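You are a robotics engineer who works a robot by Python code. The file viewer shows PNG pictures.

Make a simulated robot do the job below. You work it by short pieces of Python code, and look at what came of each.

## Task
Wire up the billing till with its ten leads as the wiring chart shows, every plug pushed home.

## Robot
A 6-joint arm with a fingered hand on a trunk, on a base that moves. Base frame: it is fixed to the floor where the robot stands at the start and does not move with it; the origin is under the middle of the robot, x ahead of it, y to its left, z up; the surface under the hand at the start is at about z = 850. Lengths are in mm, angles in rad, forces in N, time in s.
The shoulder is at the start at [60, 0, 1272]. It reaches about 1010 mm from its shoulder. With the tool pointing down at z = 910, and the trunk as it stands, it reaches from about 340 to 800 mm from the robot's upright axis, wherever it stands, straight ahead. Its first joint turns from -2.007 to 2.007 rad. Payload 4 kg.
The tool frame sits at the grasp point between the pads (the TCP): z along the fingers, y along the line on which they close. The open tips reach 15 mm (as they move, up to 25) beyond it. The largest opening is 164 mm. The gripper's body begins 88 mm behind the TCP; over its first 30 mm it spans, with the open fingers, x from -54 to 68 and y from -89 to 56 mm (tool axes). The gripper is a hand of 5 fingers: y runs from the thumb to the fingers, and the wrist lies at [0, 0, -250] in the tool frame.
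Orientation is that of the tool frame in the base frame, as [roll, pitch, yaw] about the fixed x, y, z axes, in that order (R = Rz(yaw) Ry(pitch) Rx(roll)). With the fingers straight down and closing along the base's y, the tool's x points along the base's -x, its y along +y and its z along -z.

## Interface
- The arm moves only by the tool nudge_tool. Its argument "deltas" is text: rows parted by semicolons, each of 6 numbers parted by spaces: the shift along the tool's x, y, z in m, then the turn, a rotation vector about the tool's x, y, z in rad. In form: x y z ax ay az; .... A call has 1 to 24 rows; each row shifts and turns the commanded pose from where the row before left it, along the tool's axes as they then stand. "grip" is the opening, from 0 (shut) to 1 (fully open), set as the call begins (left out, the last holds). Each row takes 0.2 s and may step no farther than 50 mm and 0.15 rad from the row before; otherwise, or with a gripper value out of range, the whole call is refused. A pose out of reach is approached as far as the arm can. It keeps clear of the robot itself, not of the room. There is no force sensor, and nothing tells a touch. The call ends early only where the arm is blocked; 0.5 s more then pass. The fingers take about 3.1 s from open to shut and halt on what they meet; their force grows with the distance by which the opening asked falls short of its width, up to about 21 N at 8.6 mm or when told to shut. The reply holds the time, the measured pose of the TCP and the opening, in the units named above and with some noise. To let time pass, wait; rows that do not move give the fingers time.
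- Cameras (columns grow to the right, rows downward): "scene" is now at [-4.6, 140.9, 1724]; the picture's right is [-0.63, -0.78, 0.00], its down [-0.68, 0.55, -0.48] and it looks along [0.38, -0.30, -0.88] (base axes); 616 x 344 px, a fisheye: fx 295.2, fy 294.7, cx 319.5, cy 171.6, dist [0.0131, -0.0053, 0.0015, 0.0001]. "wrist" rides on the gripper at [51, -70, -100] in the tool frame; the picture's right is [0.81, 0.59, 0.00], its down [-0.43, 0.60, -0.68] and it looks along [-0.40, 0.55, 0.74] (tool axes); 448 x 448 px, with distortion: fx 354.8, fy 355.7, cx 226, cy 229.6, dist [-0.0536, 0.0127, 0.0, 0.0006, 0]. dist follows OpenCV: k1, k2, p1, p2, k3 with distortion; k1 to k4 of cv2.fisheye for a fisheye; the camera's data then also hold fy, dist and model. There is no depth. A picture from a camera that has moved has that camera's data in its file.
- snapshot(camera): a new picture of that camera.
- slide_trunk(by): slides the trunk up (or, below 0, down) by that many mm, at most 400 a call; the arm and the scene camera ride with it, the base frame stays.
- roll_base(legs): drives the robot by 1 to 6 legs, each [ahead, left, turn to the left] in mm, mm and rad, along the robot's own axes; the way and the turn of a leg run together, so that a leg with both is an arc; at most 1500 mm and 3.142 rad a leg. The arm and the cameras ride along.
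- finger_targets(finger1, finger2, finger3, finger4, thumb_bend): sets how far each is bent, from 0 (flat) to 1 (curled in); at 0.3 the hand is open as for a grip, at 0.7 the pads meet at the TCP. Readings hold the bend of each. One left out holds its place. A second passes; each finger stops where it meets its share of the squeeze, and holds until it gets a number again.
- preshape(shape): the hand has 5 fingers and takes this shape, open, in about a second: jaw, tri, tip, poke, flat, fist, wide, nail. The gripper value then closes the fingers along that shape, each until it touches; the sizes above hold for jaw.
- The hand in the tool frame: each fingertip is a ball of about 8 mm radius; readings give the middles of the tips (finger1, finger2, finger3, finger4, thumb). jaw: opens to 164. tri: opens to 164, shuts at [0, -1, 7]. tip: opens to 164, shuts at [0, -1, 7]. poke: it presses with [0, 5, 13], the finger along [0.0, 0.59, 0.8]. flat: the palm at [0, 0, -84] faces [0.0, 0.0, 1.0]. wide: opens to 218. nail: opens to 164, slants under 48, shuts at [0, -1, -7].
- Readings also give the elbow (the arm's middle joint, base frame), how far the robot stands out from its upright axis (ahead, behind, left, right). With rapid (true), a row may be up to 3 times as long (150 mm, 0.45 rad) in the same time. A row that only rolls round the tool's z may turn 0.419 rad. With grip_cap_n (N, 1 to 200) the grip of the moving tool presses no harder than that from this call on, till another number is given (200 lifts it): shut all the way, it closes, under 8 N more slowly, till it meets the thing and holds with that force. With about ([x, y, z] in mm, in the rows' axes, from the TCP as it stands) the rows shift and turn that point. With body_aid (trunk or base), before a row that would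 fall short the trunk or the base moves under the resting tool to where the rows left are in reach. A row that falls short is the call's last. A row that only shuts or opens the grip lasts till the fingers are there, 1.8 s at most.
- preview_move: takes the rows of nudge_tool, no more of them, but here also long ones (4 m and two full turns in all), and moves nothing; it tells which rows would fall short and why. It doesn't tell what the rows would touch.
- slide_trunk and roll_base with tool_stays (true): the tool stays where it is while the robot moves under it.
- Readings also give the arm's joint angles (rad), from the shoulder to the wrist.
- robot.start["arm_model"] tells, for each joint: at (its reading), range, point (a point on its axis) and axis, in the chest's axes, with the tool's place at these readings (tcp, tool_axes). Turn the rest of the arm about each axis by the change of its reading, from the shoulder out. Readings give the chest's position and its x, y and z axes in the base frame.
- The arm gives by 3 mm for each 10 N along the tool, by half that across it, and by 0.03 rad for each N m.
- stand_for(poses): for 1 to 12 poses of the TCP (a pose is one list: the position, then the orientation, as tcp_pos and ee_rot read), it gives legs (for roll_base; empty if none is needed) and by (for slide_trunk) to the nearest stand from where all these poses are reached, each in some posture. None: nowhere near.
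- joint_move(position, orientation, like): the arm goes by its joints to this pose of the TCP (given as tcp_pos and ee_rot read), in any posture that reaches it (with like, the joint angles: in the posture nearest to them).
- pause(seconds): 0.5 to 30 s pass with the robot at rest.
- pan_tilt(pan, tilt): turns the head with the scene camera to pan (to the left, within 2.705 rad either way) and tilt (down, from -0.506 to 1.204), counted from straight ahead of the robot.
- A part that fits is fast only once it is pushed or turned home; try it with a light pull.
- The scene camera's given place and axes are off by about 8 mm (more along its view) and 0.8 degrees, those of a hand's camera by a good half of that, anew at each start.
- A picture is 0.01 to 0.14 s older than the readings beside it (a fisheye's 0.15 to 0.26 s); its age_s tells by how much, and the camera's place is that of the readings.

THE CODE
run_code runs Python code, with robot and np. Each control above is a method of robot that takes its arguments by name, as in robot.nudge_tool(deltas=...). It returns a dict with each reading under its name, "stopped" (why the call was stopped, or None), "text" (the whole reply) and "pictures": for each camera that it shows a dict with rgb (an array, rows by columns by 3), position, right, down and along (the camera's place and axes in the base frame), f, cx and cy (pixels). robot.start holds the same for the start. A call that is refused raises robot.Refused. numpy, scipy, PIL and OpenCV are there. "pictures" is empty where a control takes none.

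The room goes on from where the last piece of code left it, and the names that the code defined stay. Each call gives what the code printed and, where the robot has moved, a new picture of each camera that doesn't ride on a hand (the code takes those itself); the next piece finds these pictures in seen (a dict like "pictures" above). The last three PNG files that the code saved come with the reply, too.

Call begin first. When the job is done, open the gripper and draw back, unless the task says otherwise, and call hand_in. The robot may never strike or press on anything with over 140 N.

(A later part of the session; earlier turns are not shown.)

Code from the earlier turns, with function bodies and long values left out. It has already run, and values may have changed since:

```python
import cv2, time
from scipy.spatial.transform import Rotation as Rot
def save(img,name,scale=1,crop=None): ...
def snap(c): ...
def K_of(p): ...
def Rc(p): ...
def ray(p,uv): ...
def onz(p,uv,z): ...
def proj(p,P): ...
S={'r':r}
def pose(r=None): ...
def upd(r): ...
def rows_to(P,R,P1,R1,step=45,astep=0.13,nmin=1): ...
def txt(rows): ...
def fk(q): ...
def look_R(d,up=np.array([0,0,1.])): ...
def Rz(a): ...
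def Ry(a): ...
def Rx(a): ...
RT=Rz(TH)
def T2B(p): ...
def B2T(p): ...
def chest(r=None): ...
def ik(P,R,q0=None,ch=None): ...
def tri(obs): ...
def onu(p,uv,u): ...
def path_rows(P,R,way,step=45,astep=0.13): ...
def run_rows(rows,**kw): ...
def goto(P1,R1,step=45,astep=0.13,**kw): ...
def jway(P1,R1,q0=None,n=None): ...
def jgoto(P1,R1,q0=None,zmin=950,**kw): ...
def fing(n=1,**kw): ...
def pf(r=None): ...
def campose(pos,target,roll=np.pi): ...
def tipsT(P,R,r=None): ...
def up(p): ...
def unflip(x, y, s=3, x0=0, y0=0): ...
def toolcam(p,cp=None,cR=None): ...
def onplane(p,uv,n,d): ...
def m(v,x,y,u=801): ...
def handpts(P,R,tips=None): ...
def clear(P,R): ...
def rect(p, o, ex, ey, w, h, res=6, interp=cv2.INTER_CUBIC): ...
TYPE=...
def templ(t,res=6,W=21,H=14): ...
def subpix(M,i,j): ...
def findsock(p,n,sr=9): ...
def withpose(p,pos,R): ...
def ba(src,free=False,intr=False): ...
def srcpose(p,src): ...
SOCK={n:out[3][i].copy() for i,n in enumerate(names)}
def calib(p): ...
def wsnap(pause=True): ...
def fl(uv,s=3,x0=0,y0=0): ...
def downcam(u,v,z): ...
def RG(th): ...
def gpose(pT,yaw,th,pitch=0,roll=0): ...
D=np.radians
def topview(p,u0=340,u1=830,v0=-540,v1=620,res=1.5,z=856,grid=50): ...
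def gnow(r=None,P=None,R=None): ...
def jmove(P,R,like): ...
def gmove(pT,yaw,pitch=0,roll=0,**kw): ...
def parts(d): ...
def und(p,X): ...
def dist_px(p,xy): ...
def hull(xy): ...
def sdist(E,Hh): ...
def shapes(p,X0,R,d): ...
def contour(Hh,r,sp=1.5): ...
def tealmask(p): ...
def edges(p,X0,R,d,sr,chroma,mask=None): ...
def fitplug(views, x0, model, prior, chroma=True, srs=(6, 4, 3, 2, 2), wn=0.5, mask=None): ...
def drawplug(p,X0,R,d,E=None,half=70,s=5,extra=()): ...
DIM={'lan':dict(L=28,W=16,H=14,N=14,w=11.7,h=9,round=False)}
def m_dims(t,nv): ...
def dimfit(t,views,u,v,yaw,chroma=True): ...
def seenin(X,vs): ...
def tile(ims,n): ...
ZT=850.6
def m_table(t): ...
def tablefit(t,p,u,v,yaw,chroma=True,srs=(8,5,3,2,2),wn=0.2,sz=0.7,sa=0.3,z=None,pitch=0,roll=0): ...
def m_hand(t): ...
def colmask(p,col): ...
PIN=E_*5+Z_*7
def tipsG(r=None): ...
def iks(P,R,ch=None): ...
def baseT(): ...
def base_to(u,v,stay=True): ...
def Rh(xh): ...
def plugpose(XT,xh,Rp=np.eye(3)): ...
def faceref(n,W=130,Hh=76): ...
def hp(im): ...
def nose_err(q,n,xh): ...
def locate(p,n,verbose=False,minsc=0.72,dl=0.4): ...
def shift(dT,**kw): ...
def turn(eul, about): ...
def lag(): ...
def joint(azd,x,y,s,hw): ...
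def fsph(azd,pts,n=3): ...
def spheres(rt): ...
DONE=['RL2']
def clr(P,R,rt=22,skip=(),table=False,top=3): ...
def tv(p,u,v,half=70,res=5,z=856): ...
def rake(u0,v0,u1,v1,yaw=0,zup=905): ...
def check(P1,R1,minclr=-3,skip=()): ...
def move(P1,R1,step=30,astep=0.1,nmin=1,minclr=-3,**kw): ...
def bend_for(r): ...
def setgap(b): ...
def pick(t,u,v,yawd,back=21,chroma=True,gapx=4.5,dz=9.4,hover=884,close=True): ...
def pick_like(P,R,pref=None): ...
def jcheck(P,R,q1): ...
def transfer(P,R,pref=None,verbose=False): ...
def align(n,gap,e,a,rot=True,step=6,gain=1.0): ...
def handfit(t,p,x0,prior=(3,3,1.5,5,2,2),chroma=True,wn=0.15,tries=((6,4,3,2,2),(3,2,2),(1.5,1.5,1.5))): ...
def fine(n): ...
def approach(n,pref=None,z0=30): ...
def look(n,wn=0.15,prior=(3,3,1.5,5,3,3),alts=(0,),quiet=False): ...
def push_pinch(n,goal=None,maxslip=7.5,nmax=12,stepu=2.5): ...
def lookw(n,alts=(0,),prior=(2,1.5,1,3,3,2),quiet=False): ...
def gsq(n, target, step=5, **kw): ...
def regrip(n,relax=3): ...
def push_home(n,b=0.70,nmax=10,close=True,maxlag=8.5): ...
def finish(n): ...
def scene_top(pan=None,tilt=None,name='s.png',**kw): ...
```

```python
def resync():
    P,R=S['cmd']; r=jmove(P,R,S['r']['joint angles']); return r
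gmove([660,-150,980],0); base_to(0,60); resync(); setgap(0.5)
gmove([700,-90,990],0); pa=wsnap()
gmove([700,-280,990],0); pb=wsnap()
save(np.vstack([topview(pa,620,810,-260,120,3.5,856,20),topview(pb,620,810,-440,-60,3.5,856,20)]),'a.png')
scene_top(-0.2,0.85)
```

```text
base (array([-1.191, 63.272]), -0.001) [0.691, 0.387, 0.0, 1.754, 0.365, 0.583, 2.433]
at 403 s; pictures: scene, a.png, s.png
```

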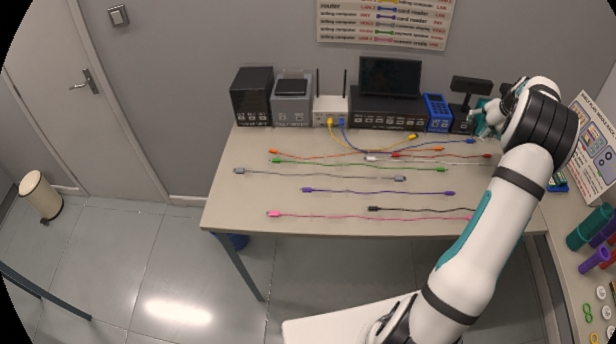

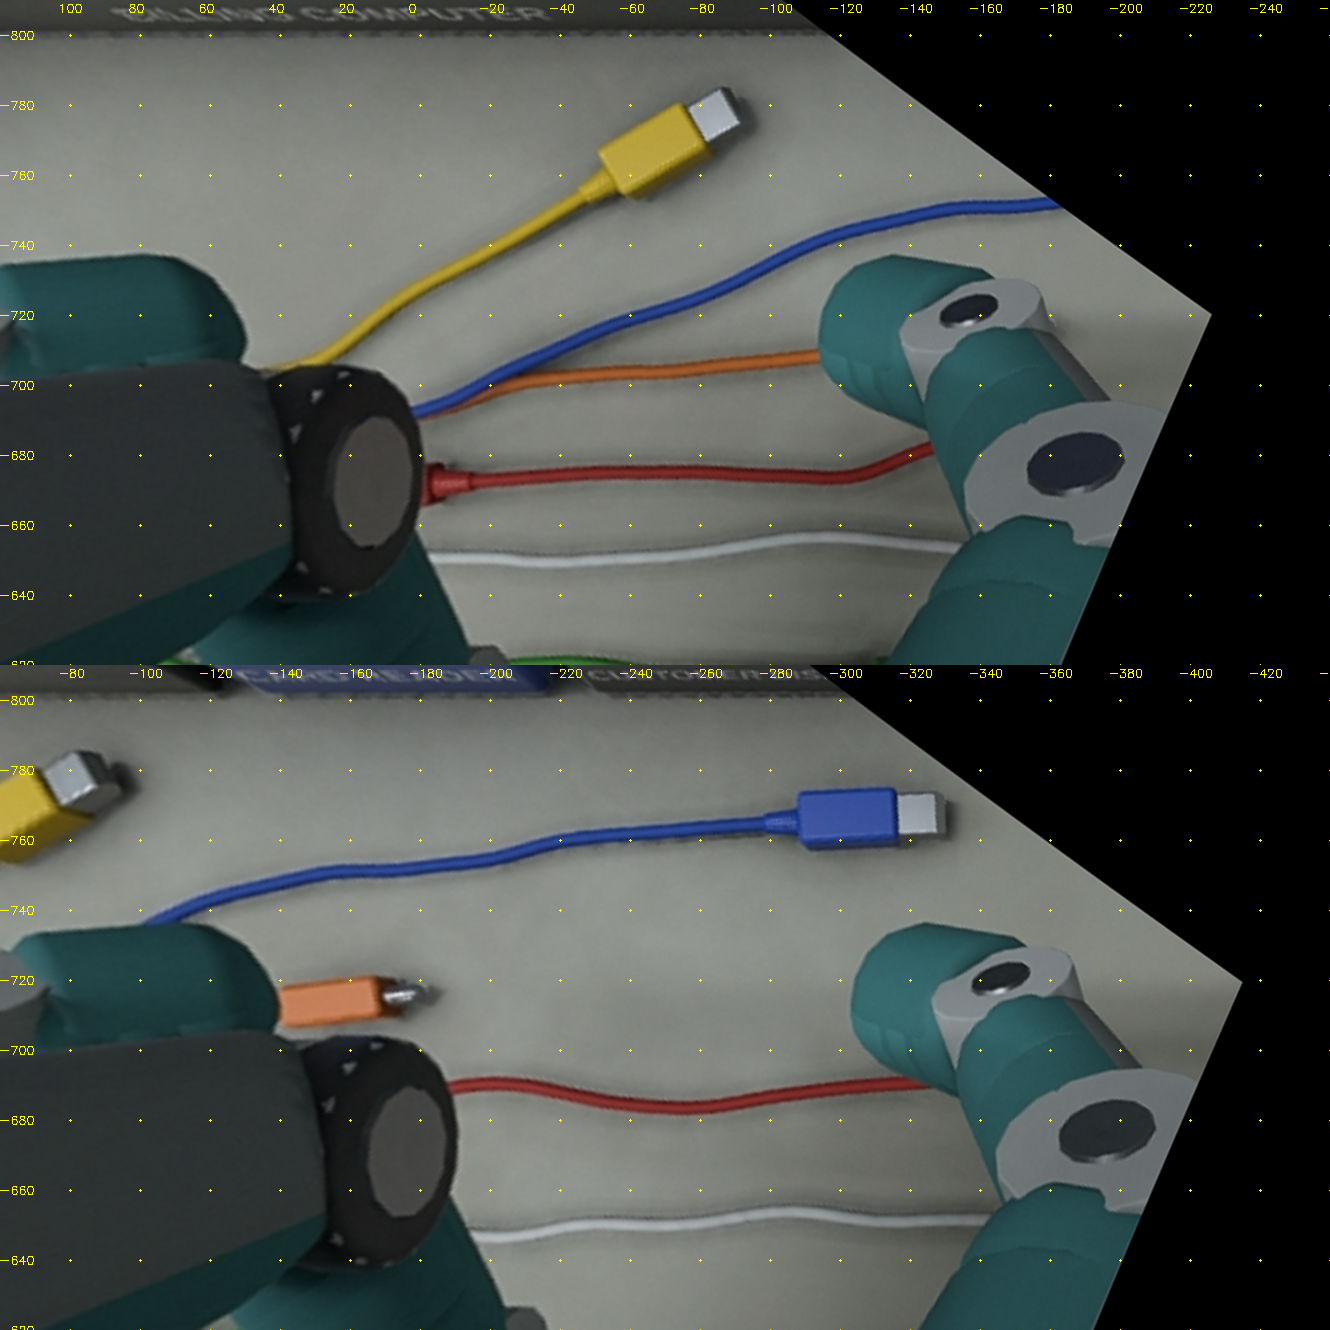

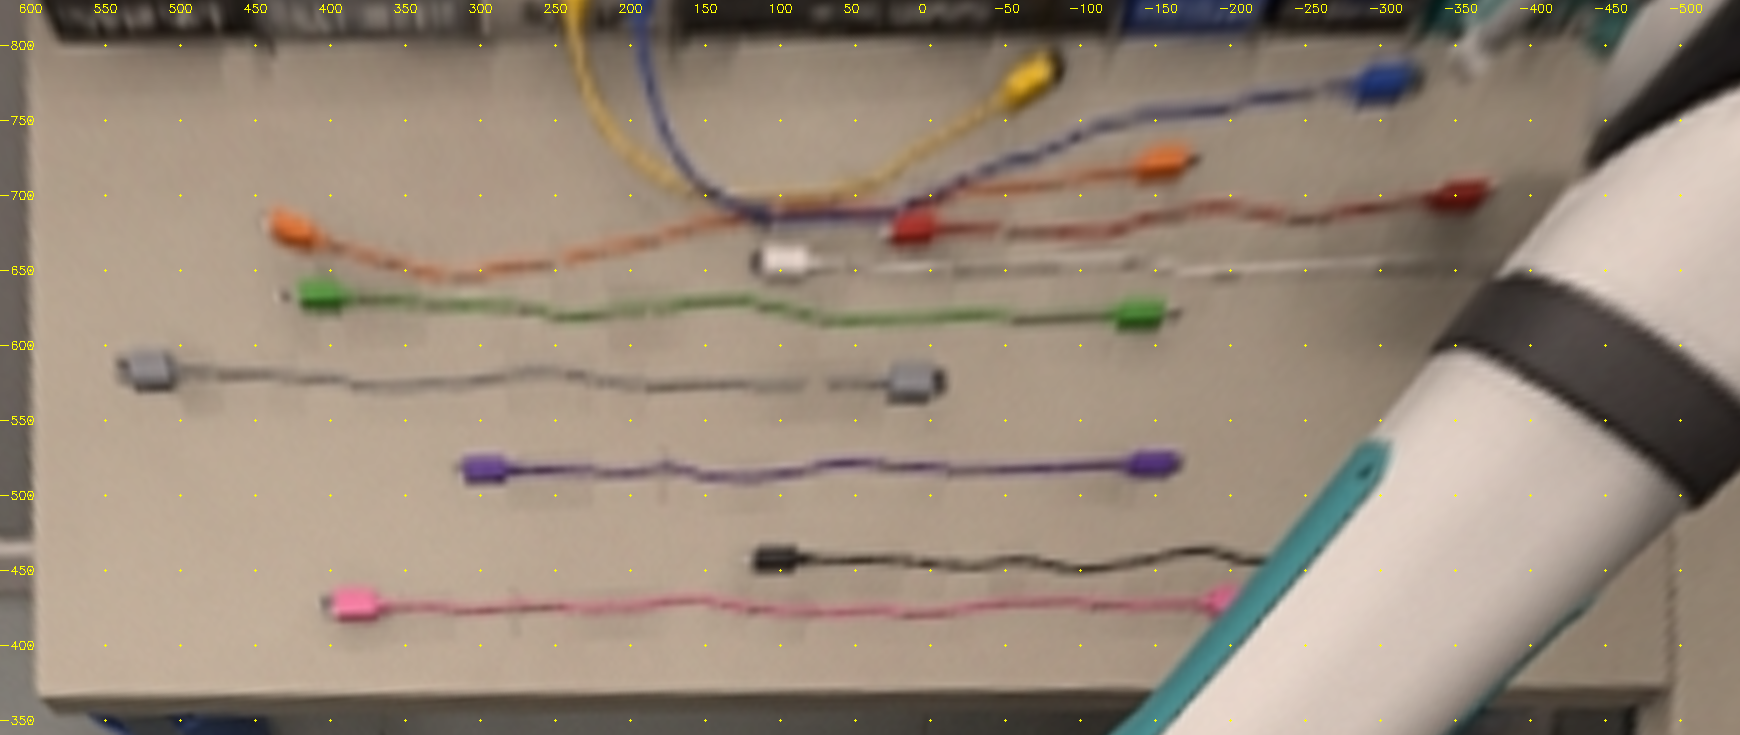

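```python
def hover(u,v,yawd,th=None,z=935,pref=1,back=25,show=True):
    if th is not None: S['th']=D(th)
    yaw=D(yawd); fw=np.array([np.cos(yaw),np.sin(yaw),0]); pin=np.array([u,v,z])-back*fw
    P,R=gpose(pin,yaw,S['th']); print('clear at pick',clr(*gpose([pin[0]+4*fw[0],pin[1]+4*fw[1],859],yaw,S['th']),rt=22,table=True,top=2))
    transfer(P,R,pref); setgap(0.55); p=wsnap(); S['p']=p
    if show: save(tv(p,round(u/10)*10,round(v/10)*10,70,5),'a.png')
gmove([600,-280,1010],0)
P,R=gpose([695,-345,935],D(-85),D(34)); print(iks(P,R)); q1=pick_like(P,R,1); print(q1,jcheck(P,R,q1))
q1=pick_like(P,R,-1); print(q1,jcheck(P,R,q1))
```

```text
[array([ 0.663,  0.89 ,  0.   ,  1.096,  2.495, -0.951,  1.4  ]), array([ 0.663,  0.89 ,  0.   ,  1.096, -0.647,  0.951, -1.742])]
[ 0.663  0.89   0.     1.096 -0.647  0.951 -1.742] ((42.9, 'f4', 'S'), 934, array([[ 599., -280., 1011.,    0.],
       [ 609., -282.,  987.,   41.],
       [ 618., -290.,  965.,   84.],
       [ 629., -303.,  949.,  140.],
       [ 645., -319.,  939., -164.],
       [ 667., -335.,  934., -123.],
       [ 695., -345.,  935.,  -85.]]))
[ 0.663  0.89   0.     1.096  2.495 -0.951  1.4  ] ((7.9, 'f4', 'scanhead'), 935, array([[ 599., -280., 1011.,    0.],
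       [ 698., -312., 1051.,   -9.],
       [ 754., -357., 1085.,  -23.],
       [ 769., -401., 1093.,  -42.],
       [ 754., -423., 1063.,  -62.],
       [ 725., -408., 1004.,  -76.],
       [ 695., -345.,  935.,  -85.]]))
at 404 s; pictures: scene
```

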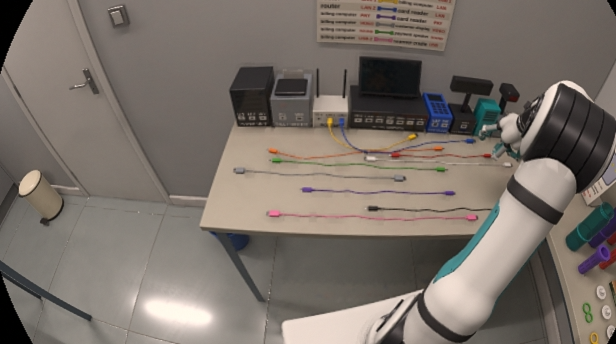

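```python
hover(699,-368,-85,34)
```

```text
clear at pick [(4.3, 'c2', 'table'), (4.3, 'c3', 'table')]
to [ 0.66  0.89  0.    1.09 -0.65  0.95 -1.74] (41.4, 'f4', 'S') 934
at 412 s; pictures: scene, a.png
```

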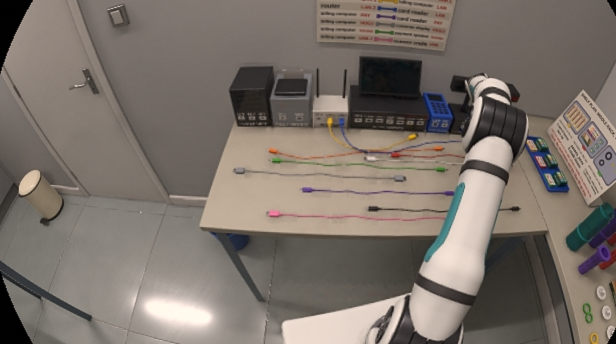

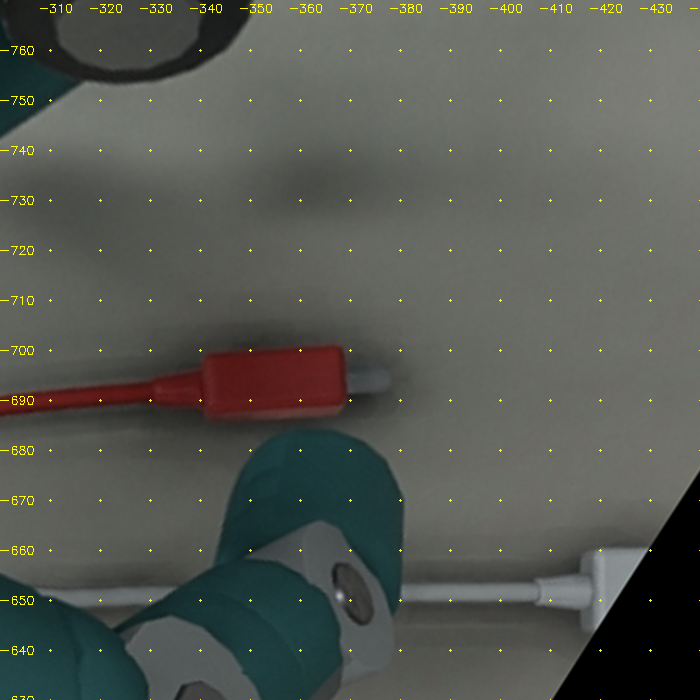

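```python
def pick(t,u,v,yawd,back=20.5,chroma=True,gapx=4.5,dz=8.6,hover=884,close=True,zc=None,wn=0.05):
    S['chroma']=chroma; S['t']=t; d=DIM[t]; yaw=D(yawd); fw=np.array([np.cos(yaw),np.sin(yaw),0])
    gmove(np.array([u,v,hover])-(back+6)*fw+np.array([fw[1],-fw[0],0])*4,yaw,step=15); setgap(0.6)
    p=wsnap(); best=None
    for srs in ((8,5,3,2,2),(4,3,2,2)):
        o=tablefit(t,p,u,v,yawd,chroma,srs,wn=wn,z=zc,sz=0.7 if zc is None else 2,sa=0.3 if zc is None else 3)
        if best is None or o[2][1]<best[2][1]: best=o
    x,im0,st=best; print('table',x.round(1),st)
    assert st[0]>70 and st[1]<0.23 and np.hypot(x[0]-u,x[1]-v)<7,(save(im0,'b.png'),'fit')
    zc_=ZT+d['H']/2 if zc is None else x[2]; pr=(3,3,0.7,4,.2,.2) if zc is None else (3,3,1.5,4,2,2); pt,rl=(0,0) if zc is None else x[4:6]
    setgap(bend_for((d['W']/2+8+gapx)/0.951))
    yaw=D(x[3]); fw=np.array([np.cos(yaw),np.sin(yaw),0]); pin=np.array([x[0],x[1],0])-back*fw
    def corr(xh): return Rz(yaw)@(np.array([xh[0],xh[1],0])-back*Rh(xh)[:,0]*[1,1,0])
    zh=zc_+16; gmove(pin+[0,0,zh],yaw,step=10); p=wsnap()
    xh,im1,st=handfit(t,p,[back,0,zc_-zh,0,pt,rl],pr,chroma,wn=wn); print('low',xh.round(1),st)
    pin=pin+corr(xh); yaw+=D(xh[3]); rel=dz-d['H']/2; zp=back*np.sin(D(pt))
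    z=0.7*(zh+xh[2]+rel+zp)+0.3*(zc_+rel+zp); gmove(pin+[0,0,z],yaw,step=5); p=wsnap()
    xh,im2,st=handfit(t,p,[back,0,-rel-zp,0,pt,rl],(3,3,2,4)+pr[4:],chroma,wn=wn); print('down',round(z,1),xh.round(1),st,tipsG().round(1).tolist())
    S['xh']=xh
    if not close: save(np.hstack([im0,im1,im2]),'b.png',0.7); return
    grab([im0,im2],wn)
def grab(ims=(),wn=0.05,b=0.73):
    t=S['t']; chroma=S['chroma']; xh=S['xh']
    fing(2,finger1=b,finger4=b); p=wsnap()
    xh,im3,st=handfit(t,p,xh+[-1,0,-1,0,0,0],(3,3,1.5,5,1,2),chroma,wn=wn); print('shut',xh.round(1),st,tipsG().round(1).tolist())
    shift([0,0,8],step=4); shift([0,0,32],step=10); p=wsnap()
    xh,im4,st=handfit(t,p,xh+[-1,0,-1.5,0,0,0],(3,3,1.5,5,3,3),chroma,wn=wn); print('up',xh.round(1),st,tipsG().round(1).tolist())
    S['xh']=xh; S['p']=p; save(np.hstack(list(ims)+[im3,im4]),'b.png',0.62)
pick('bar',694,-369,-87)
```

```text
table [ 694.  -367.7  855.9  -86.3    0.     0.1] (132, 0.162)
low [ 20.    0.6 -16.2   0.4   0.    0. ] (113, 0.181, 68)
down 859.1 [20.4 -0.2 -3.6 -0.1  0.   0. ] (154, 0.155, 102) [[0.8, -19.2, 1.1], [0.6, 18.5, 0.7]]
shut [20.2 -0.4 -5.   0.7  0.3  1.3] (100, 0.136, 57) [[-0.2, -12.5, -1.5], [-0.2, 11.9, -1.9]]
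up [19.1 -0.  -6.3  1.5  0.9  1.9] (100, 0.119, 57) [[-1.1, -12.1, -1.8], [-2.0, 12.1, -2.7]]
at 423 s; pictures: scene, b.png
```

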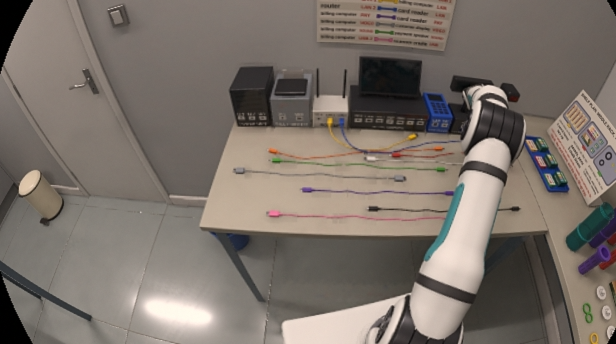

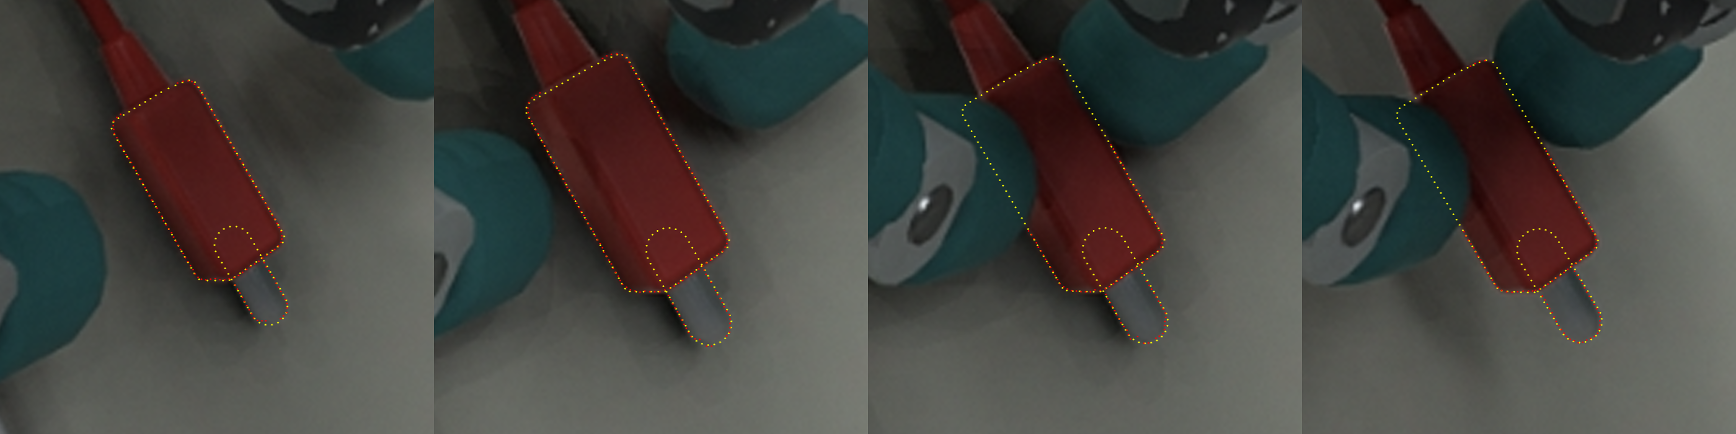

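```python
def trunk_to(z,stay=True):
    by=z-S['r']['chest position'][2]
    if abs(by)>15: upd(robot.slide_trunk(by=float(by),tool_stays=stay))
    if not stay: S['cmd']=(S['cmd'][0]+[0,0,by],S['cmd'][1])
def hcheck(prior=(3,3,1.5,6,6,4)):
    p=wsnap(); S['xh'],im,st=handfit(S['t'],p,S['xh'],prior,S['chroma'],wn=0.05); print('hand',S['xh'].round(1),st,tipsG().round(1).tolist()); S['im']=im; S['p']=p
yaw=D(-86)
gmove([685,-290,990],yaw,step=20); trunk_to(1280); print(S['r']['joint angles'])
gmove([675,-200,1100],yaw,step=20); gmove([660,-110,1180],yaw,step=20); hcheck()
gmove([650,-80,1240],yaw,step=15); hcheck(); print(S['r']['joint angles'])
p,_=snap('scene'); save(p,'s.png',4,(230,60,560,270)); save(up(S['p']),'a.png',1.6)
```

```text
[0.592, 1.018, 0.0, 1.255, -0.81, 0.784, -1.417]
hand [19.7  0.5 -5.5  1.9 -3.   0.2] (105, 0.141, 59) [[-1.1, -12.1, -1.8], [-1.6, 12.7, -2.3]]
hand [19.9  0.6 -4.7  1.7 -5.6 -0.6] (104, 0.138, 58) [[-1.1, -12.1, -1.8], [-1.6, 12.7, -2.3]]
[0.264, 0.469, 0.0, 1.513, -0.646, 1.185, -1.396]
at 436 s; pictures: scene, s.png, a.png
```

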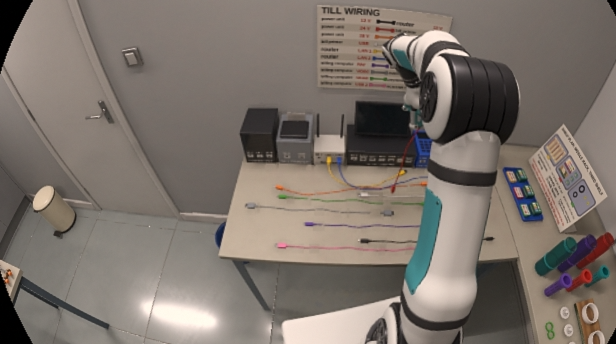

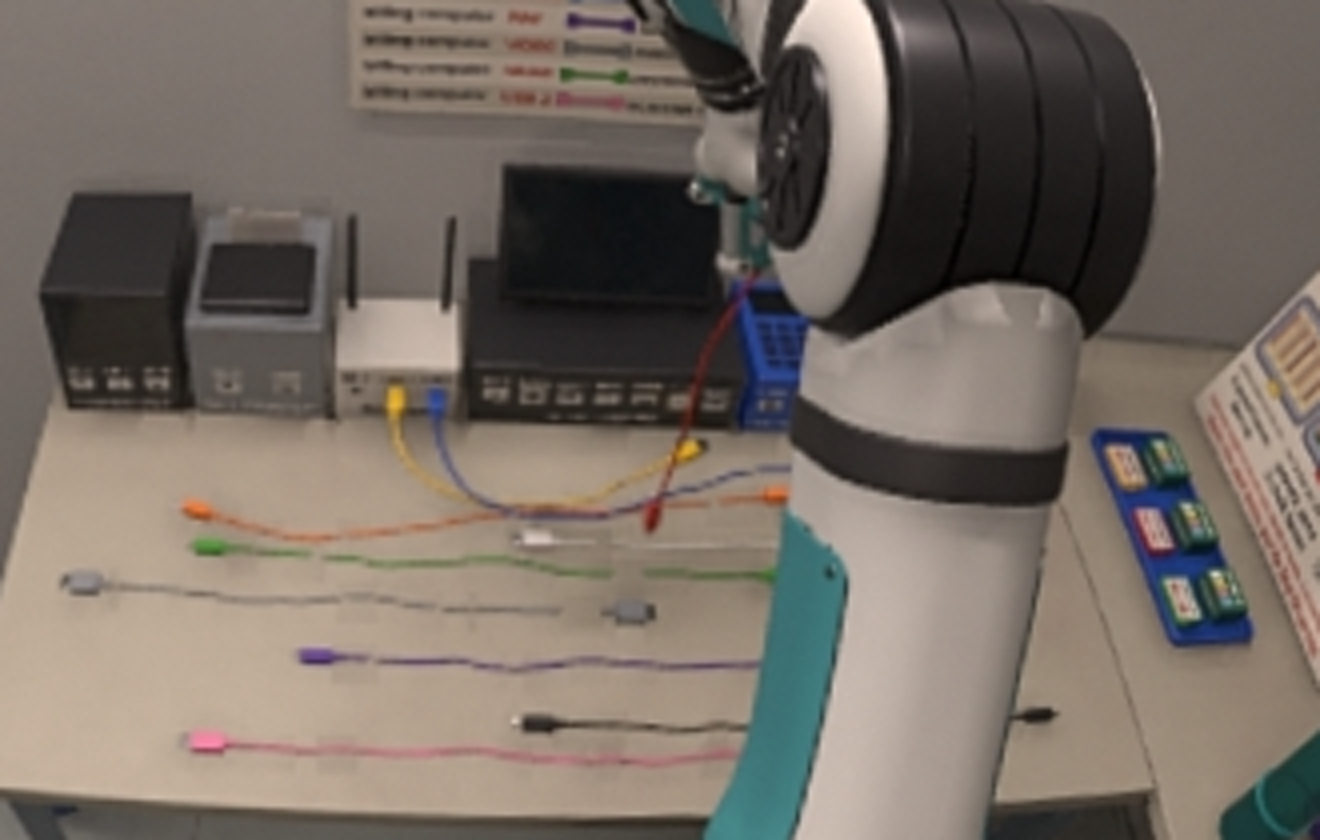

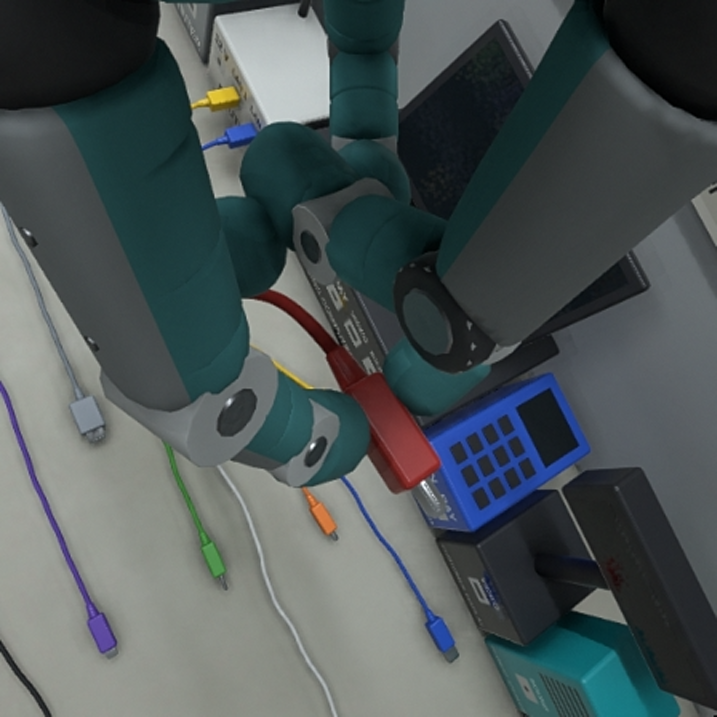

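```python
def ride(u,v):
    b0=baseT()[0]; base_to(u,v,False); b1=baseT()[0]; S['cmd']=(S['cmd'][0]+T2B(np.r_[b1-b0,0]),S['cmd'][1])
gmove([640,-80,1255],yaw,step=15)
ride(0,310); print(gnow())
gmove([712,235,1250],yaw,step=10); upd(robot.pause(seconds=2)); hcheck()
upd(robot.pan_tilt(pan=-0.2,tilt=0.85))
p,_=snap('scene'); save(p,'s.png',4,(180,60,510,270)); save(up(S['p']),'a.png',1.6)
```

```text
base (array([ -5.278, 312.097]), -0.007) [0.264, 0.431, 0.0, 1.531, -0.641, 1.201, -1.41]
(array([ 638.944,  171.999, 1254.594]), array([-86.138,  -0.01 ,  -0.057]))
hand [20.   0.9 -3.8  2.4 -8.4 -0.7] (110, 0.151, 58) [[-1.1, -12.1, -1.8], [-1.6, 12.7, -2.3]]
at 447 s; pictures: scene, s.png, a.png
```

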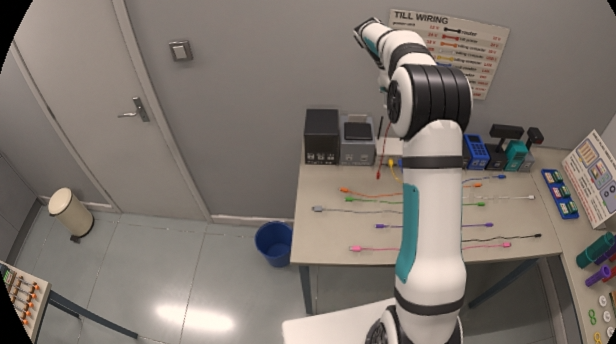

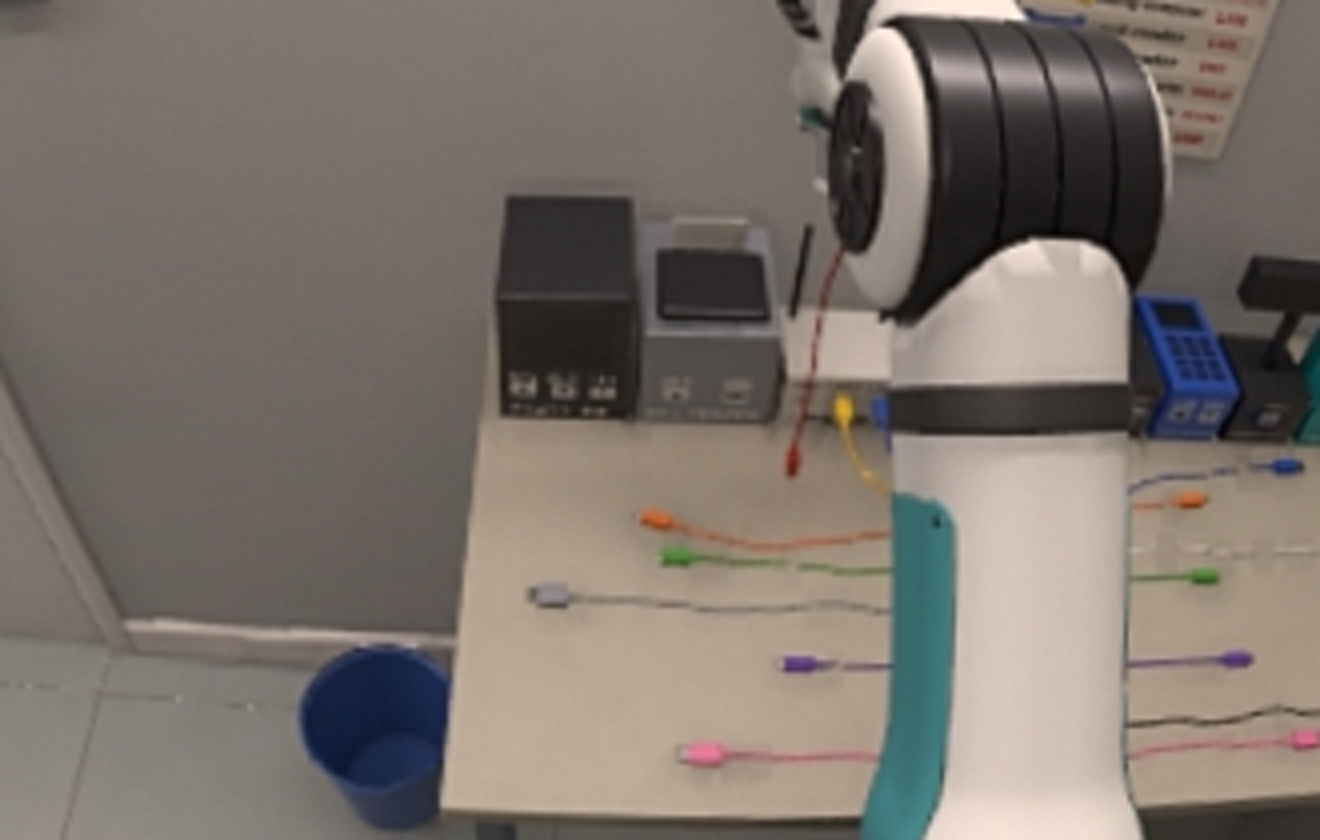

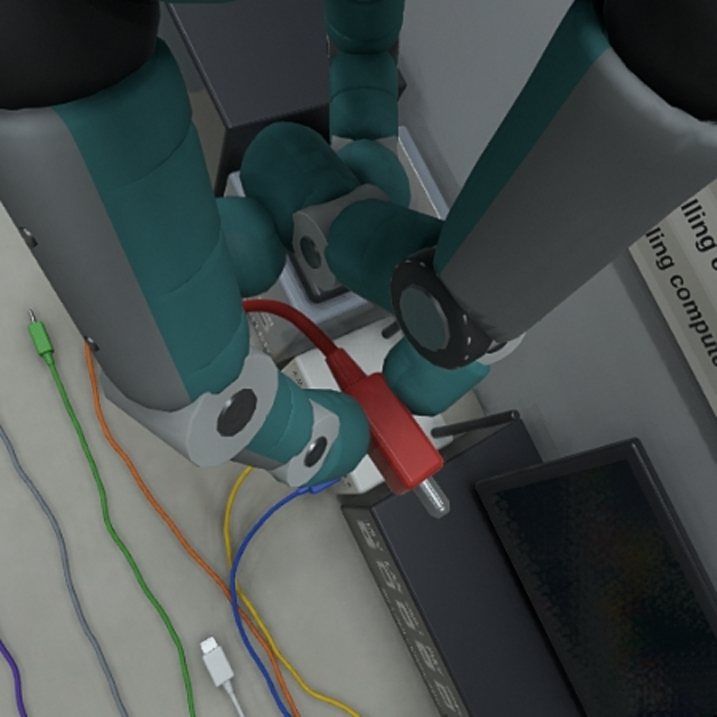

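```python
P,R=S['cmd']
way=[gpose(x,yaw,S['th']) for x in ([715,232,1200],[718,290,1165],[720,360,1110],[722,430,1040],[722,490,970],[720,520,930])]
for w in way: print(ik(*w)[0].round(2),clr(*w,top=1))
r=run_rows(path_rows(P,R,way,22,0.1)); S['cmd']=way[-1]
hcheck(); p,_=snap('scene'); save(topview(p),'s.png')
```

```text
[ 0.17  0.71  0.    1.23 -0.62  1.27 -1.35] [(185.3, 'f4', 'monitor')]
[ 0.08  0.78  0.    1.21 -0.62  1.28 -1.25] [(136.4, 'c3', 'P')]
[-0.02  0.9   0.    1.14 -0.61  1.29 -1.14] [(68.7, 'c3', 'P')]
[-0.12  1.08  0.    1.   -0.59  1.31 -1.05] [(29.3, 'f4', 'P')]
[-0.19  1.3   0.    0.76 -0.56  1.36 -1.  ] [(17.9, 'f4', 'P')]
[-0.23  1.46  0.    0.55 -0.55  1.41 -0.99] [(19.9, 'f4', 'P')]
hand [19.6  0.2 -3.8  1.8 -5.1  1.3] (108, 0.123, 61) [[-1.1, -12.1, -1.8], [-1.6, 12.7, -2.3]]
at 454 s; pictures: scene, s.png
```

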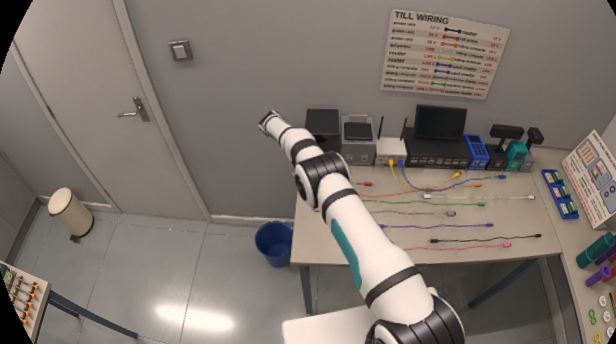

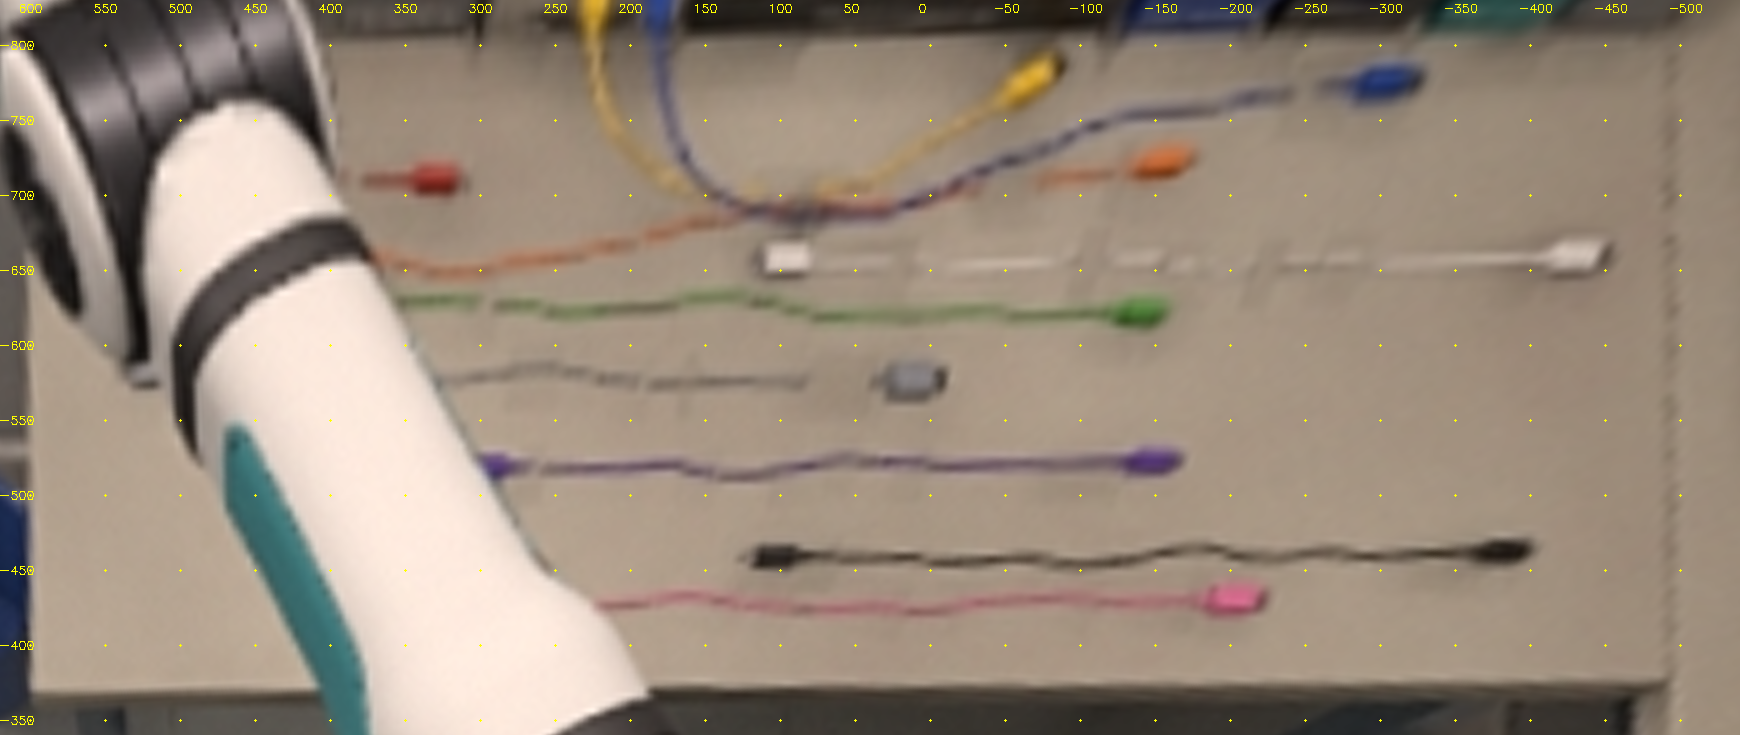

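```python
gmove([705,520,925],D(-45),step=15); trunk_to(1050); gmove([725,520,900],D(-5),step=15); print(S['r']['joint angles']); resync(); hcheck()
def setdown(u,v,yawd,z=861.5):
    gmove([u,v,872],D(yawd),step=10); gmove([u,v,z],D(yawd),step=4); setgap(bend_for((DIM[S['t']]['W']/2+8+4.5)/0.951))
    gmove([u,v,875],D(yawd),step=6)
setdown(728,520,-5); p=wsnap(); save(tv(p,730,510,70,5),'a.png')
```

```text
[-0.127, 0.562, 0.0, 1.672, -0.628, 0.438, -2.171]
hand [19.3 -0.7 -4.2 -0.3 -2.2  2.5] (104, 0.112, 60) [[-2.0, -11.7, -2.0], [-1.6, 12.7, -2.3]]
at 468 s; pictures: scene, a.png
```

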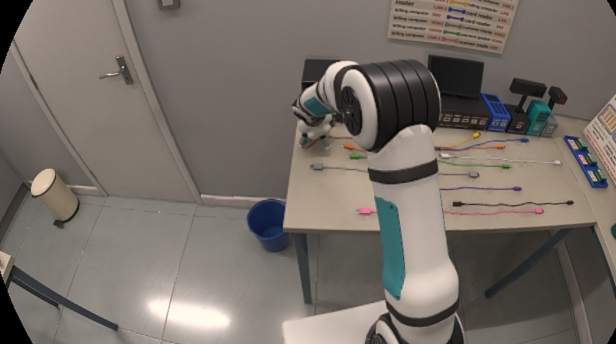

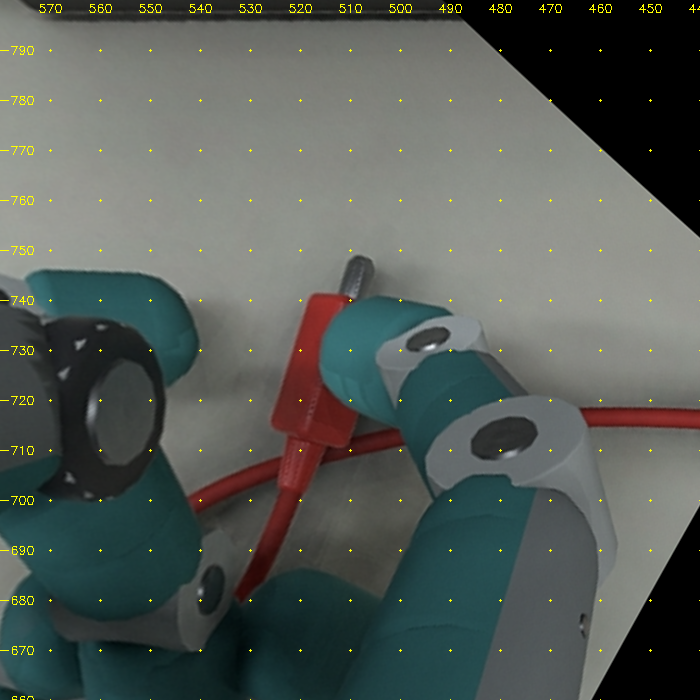

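```python
gmove([728,520,905],D(-5)); S['th']=D(28); gmove([732,500,905],D(-10))
rake(733,477,695,480,D(-10))
setgap(0.58); gmove([705,515,915],D(-15)); p=wsnap(); save(tv(p,720,510,70,5),'a.png')
```

```text
at 482 s; pictures: scene, a.png
```

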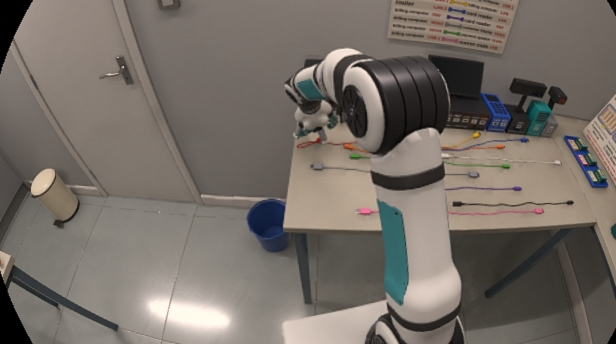

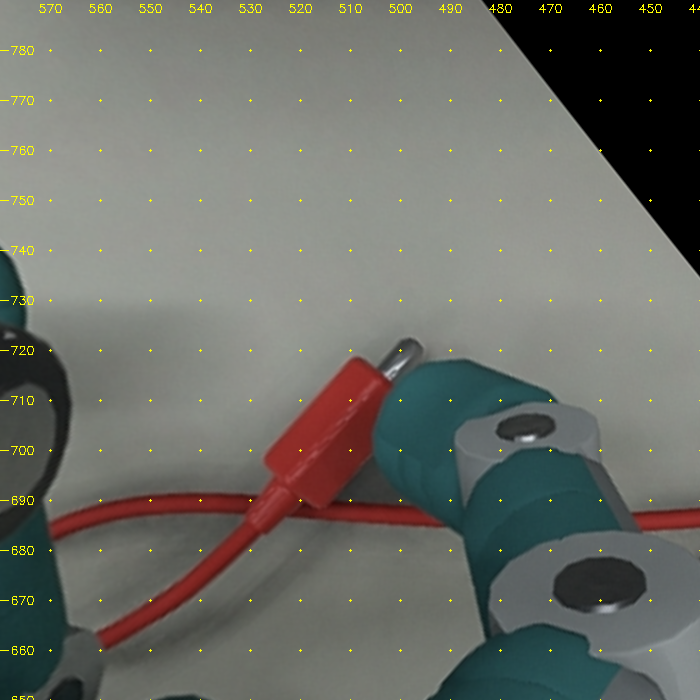

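```python
S['th']=D(31); gmove([692,522,890],D(-42),step=15); setgap(0.6); p=wsnap()
res=[]
for rl in (-25,0,25):
    x,im,st=tablefit('bar',p,714,503,-42,True,wn=0.1,sz=2,sa=15,z=857,pitch=5,roll=rl); print(x.round(1),st); res.append(im)
save(np.hstack(res),'b.png',0.8); save(up(p),'a.png',1.6)
```

```text
[714.2 502.6 858.2 -39.2   7.6 -42.8] (136, 0.13)
[714.4 502.4 857.9 -40.7   3.7 -11.8] (135, 0.22)
[714.1 502.6 858.4 -39.1   7.9  46.4] (135, 0.126)
at 485 s; pictures: scene, b.png, a.png
```

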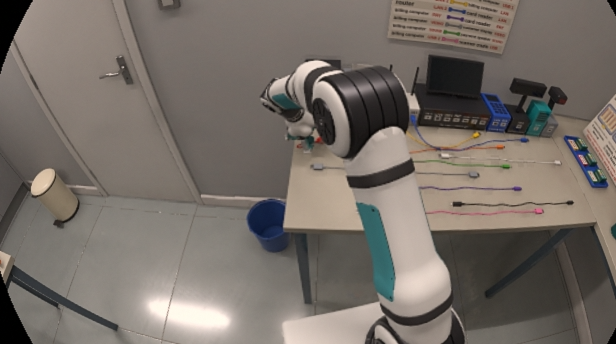

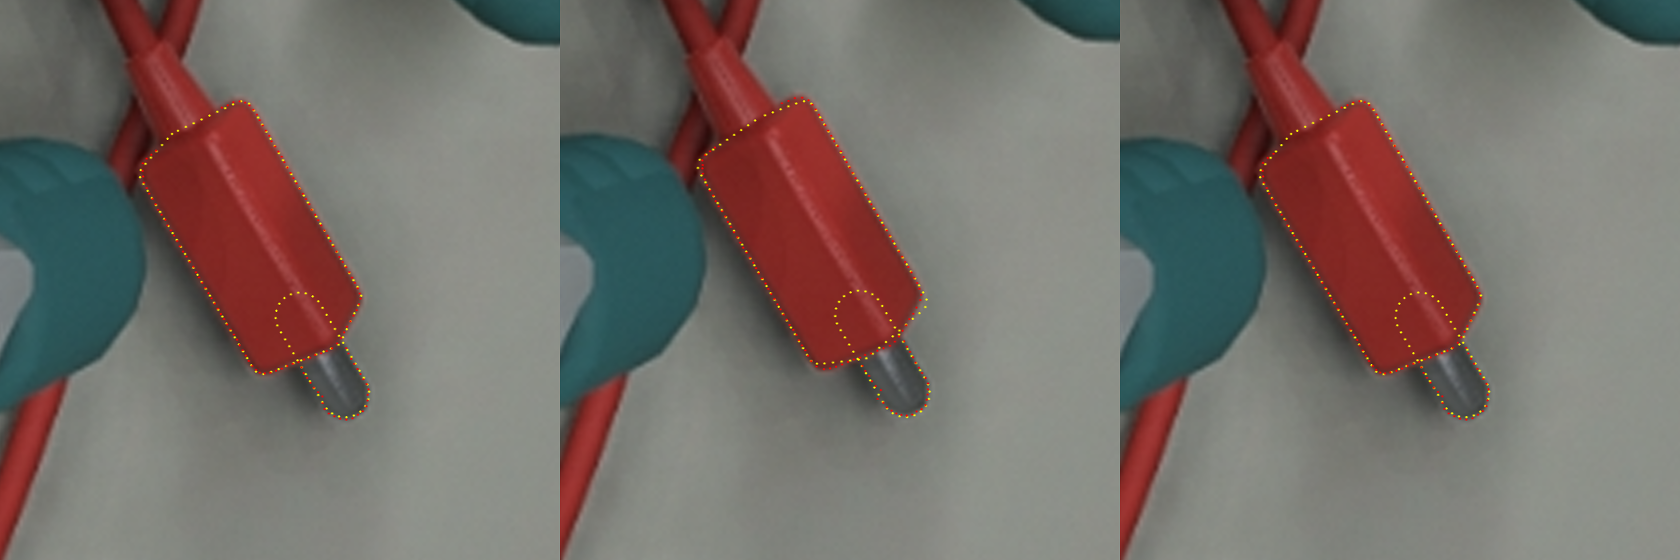

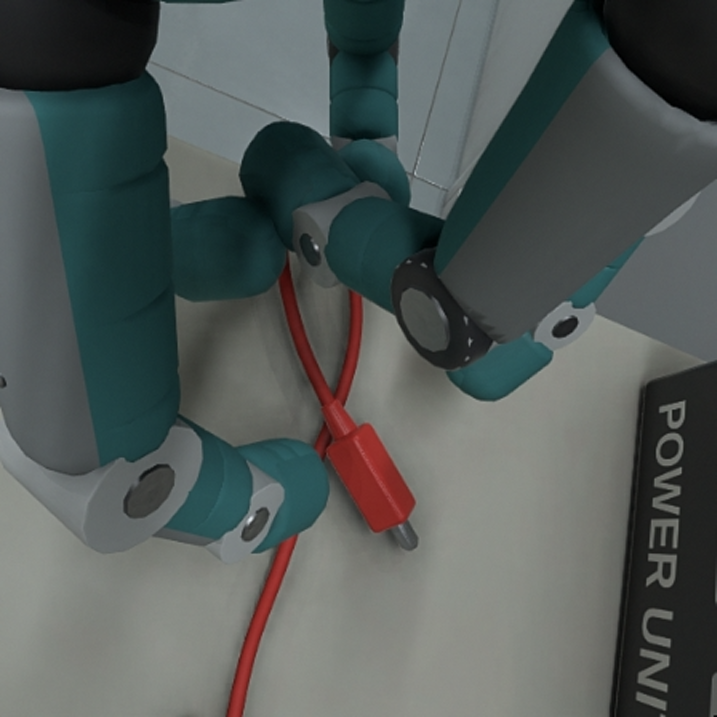

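```python
def refit(t,xg,rolls=(-40,-20,0,20,40),pitches=(0,),yaws=(0,),prior=(3,3,2,6,6,10),wn=0.1):
    p=wsnap(); best=None
    for rl in rolls:
      for pt in pitches:
        for yw in yaws:
          o=handfit(t,p,np.array([xg[0],xg[1]+xg[0]*D(yw),xg[2]-xg[0]*D(pt),xg[3]+yw,xg[4]+pt,rl]),prior,S['chroma'],wn,tries=((6,4,3,2,2),))
          if best is None or o[2][2]>best[2][2]: best=o
    S['xh'],S['im'],st=best; S['p']=p
    if DIM[t]['round']: S['xh'][5]=(S['xh'][5]+45)%90-45
    print('refit',S['xh'].round(1),st,tipsG().round(1).tolist()); return S['im']
yaw=D(-39.2); fw=np.array([np.cos(yaw),np.sin(yaw),0]); pin=np.array([714.2,502.6,0])-20.5*fw
setgap(0.635); gmove(pin+[0,0,875],yaw,step=8); im0=refit('bar',[20.5,0,-16.7,0,8,0],(45,))
xh=S['xh']; pin=pin+Rz(yaw)@(np.array([xh[0],xh[1],0])-20.5*Rh(xh)[:,0]*[1,1,0]); z=875+xh[2]+2.8+1.0; print(z)
gmove(pin+[0,0,z],yaw,step=4); im1=refit('bar',[20.5,0,-3.8,0,8,0],(45,))
fing(2,finger1=0.73,finger4=0.73); im2=refit('bar',[20,0,-4.5,0,8,0])
shift([0,0,8],step=4); shift([0,0,30],step=10); im3=refit('bar',S['xh']+[-1,0,-1,0,0,0])
save(np.hstack([im0,im1,im2,im3]),'b.png',0.62); save(up(S['p']),'a.png',1.6)
```

```text
refit [ 20.6  -0.3 -16.6   0.2   7.8 -43.2] (133, 0.14, 86) [[2.2, -22.1, 0.3], [1.2, 22.0, 1.9]]
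862.2137325255952
refit [18.2 -0.1 -4.3  3.5  7.5 42.3] (43, 0.399, 13) [[2.2, -22.1, 0.3], [1.2, 22.0, 1.9]]
refit [19.9  0.  -4.7 -0.8  8.1 34.8] (7, 0.234, 5) [[-0.1, -13.0, -1.2], [-2.3, 11.0, -1.8]]
refit [15.9 -0.3 -6.   1.4  5.4  9.9] (18, 0.31, 9) [[-1.5, -12.6, -2.8], [-2.3, 11.0, -1.8]]
at 494 s; pictures: scene, b.png, a.png
```

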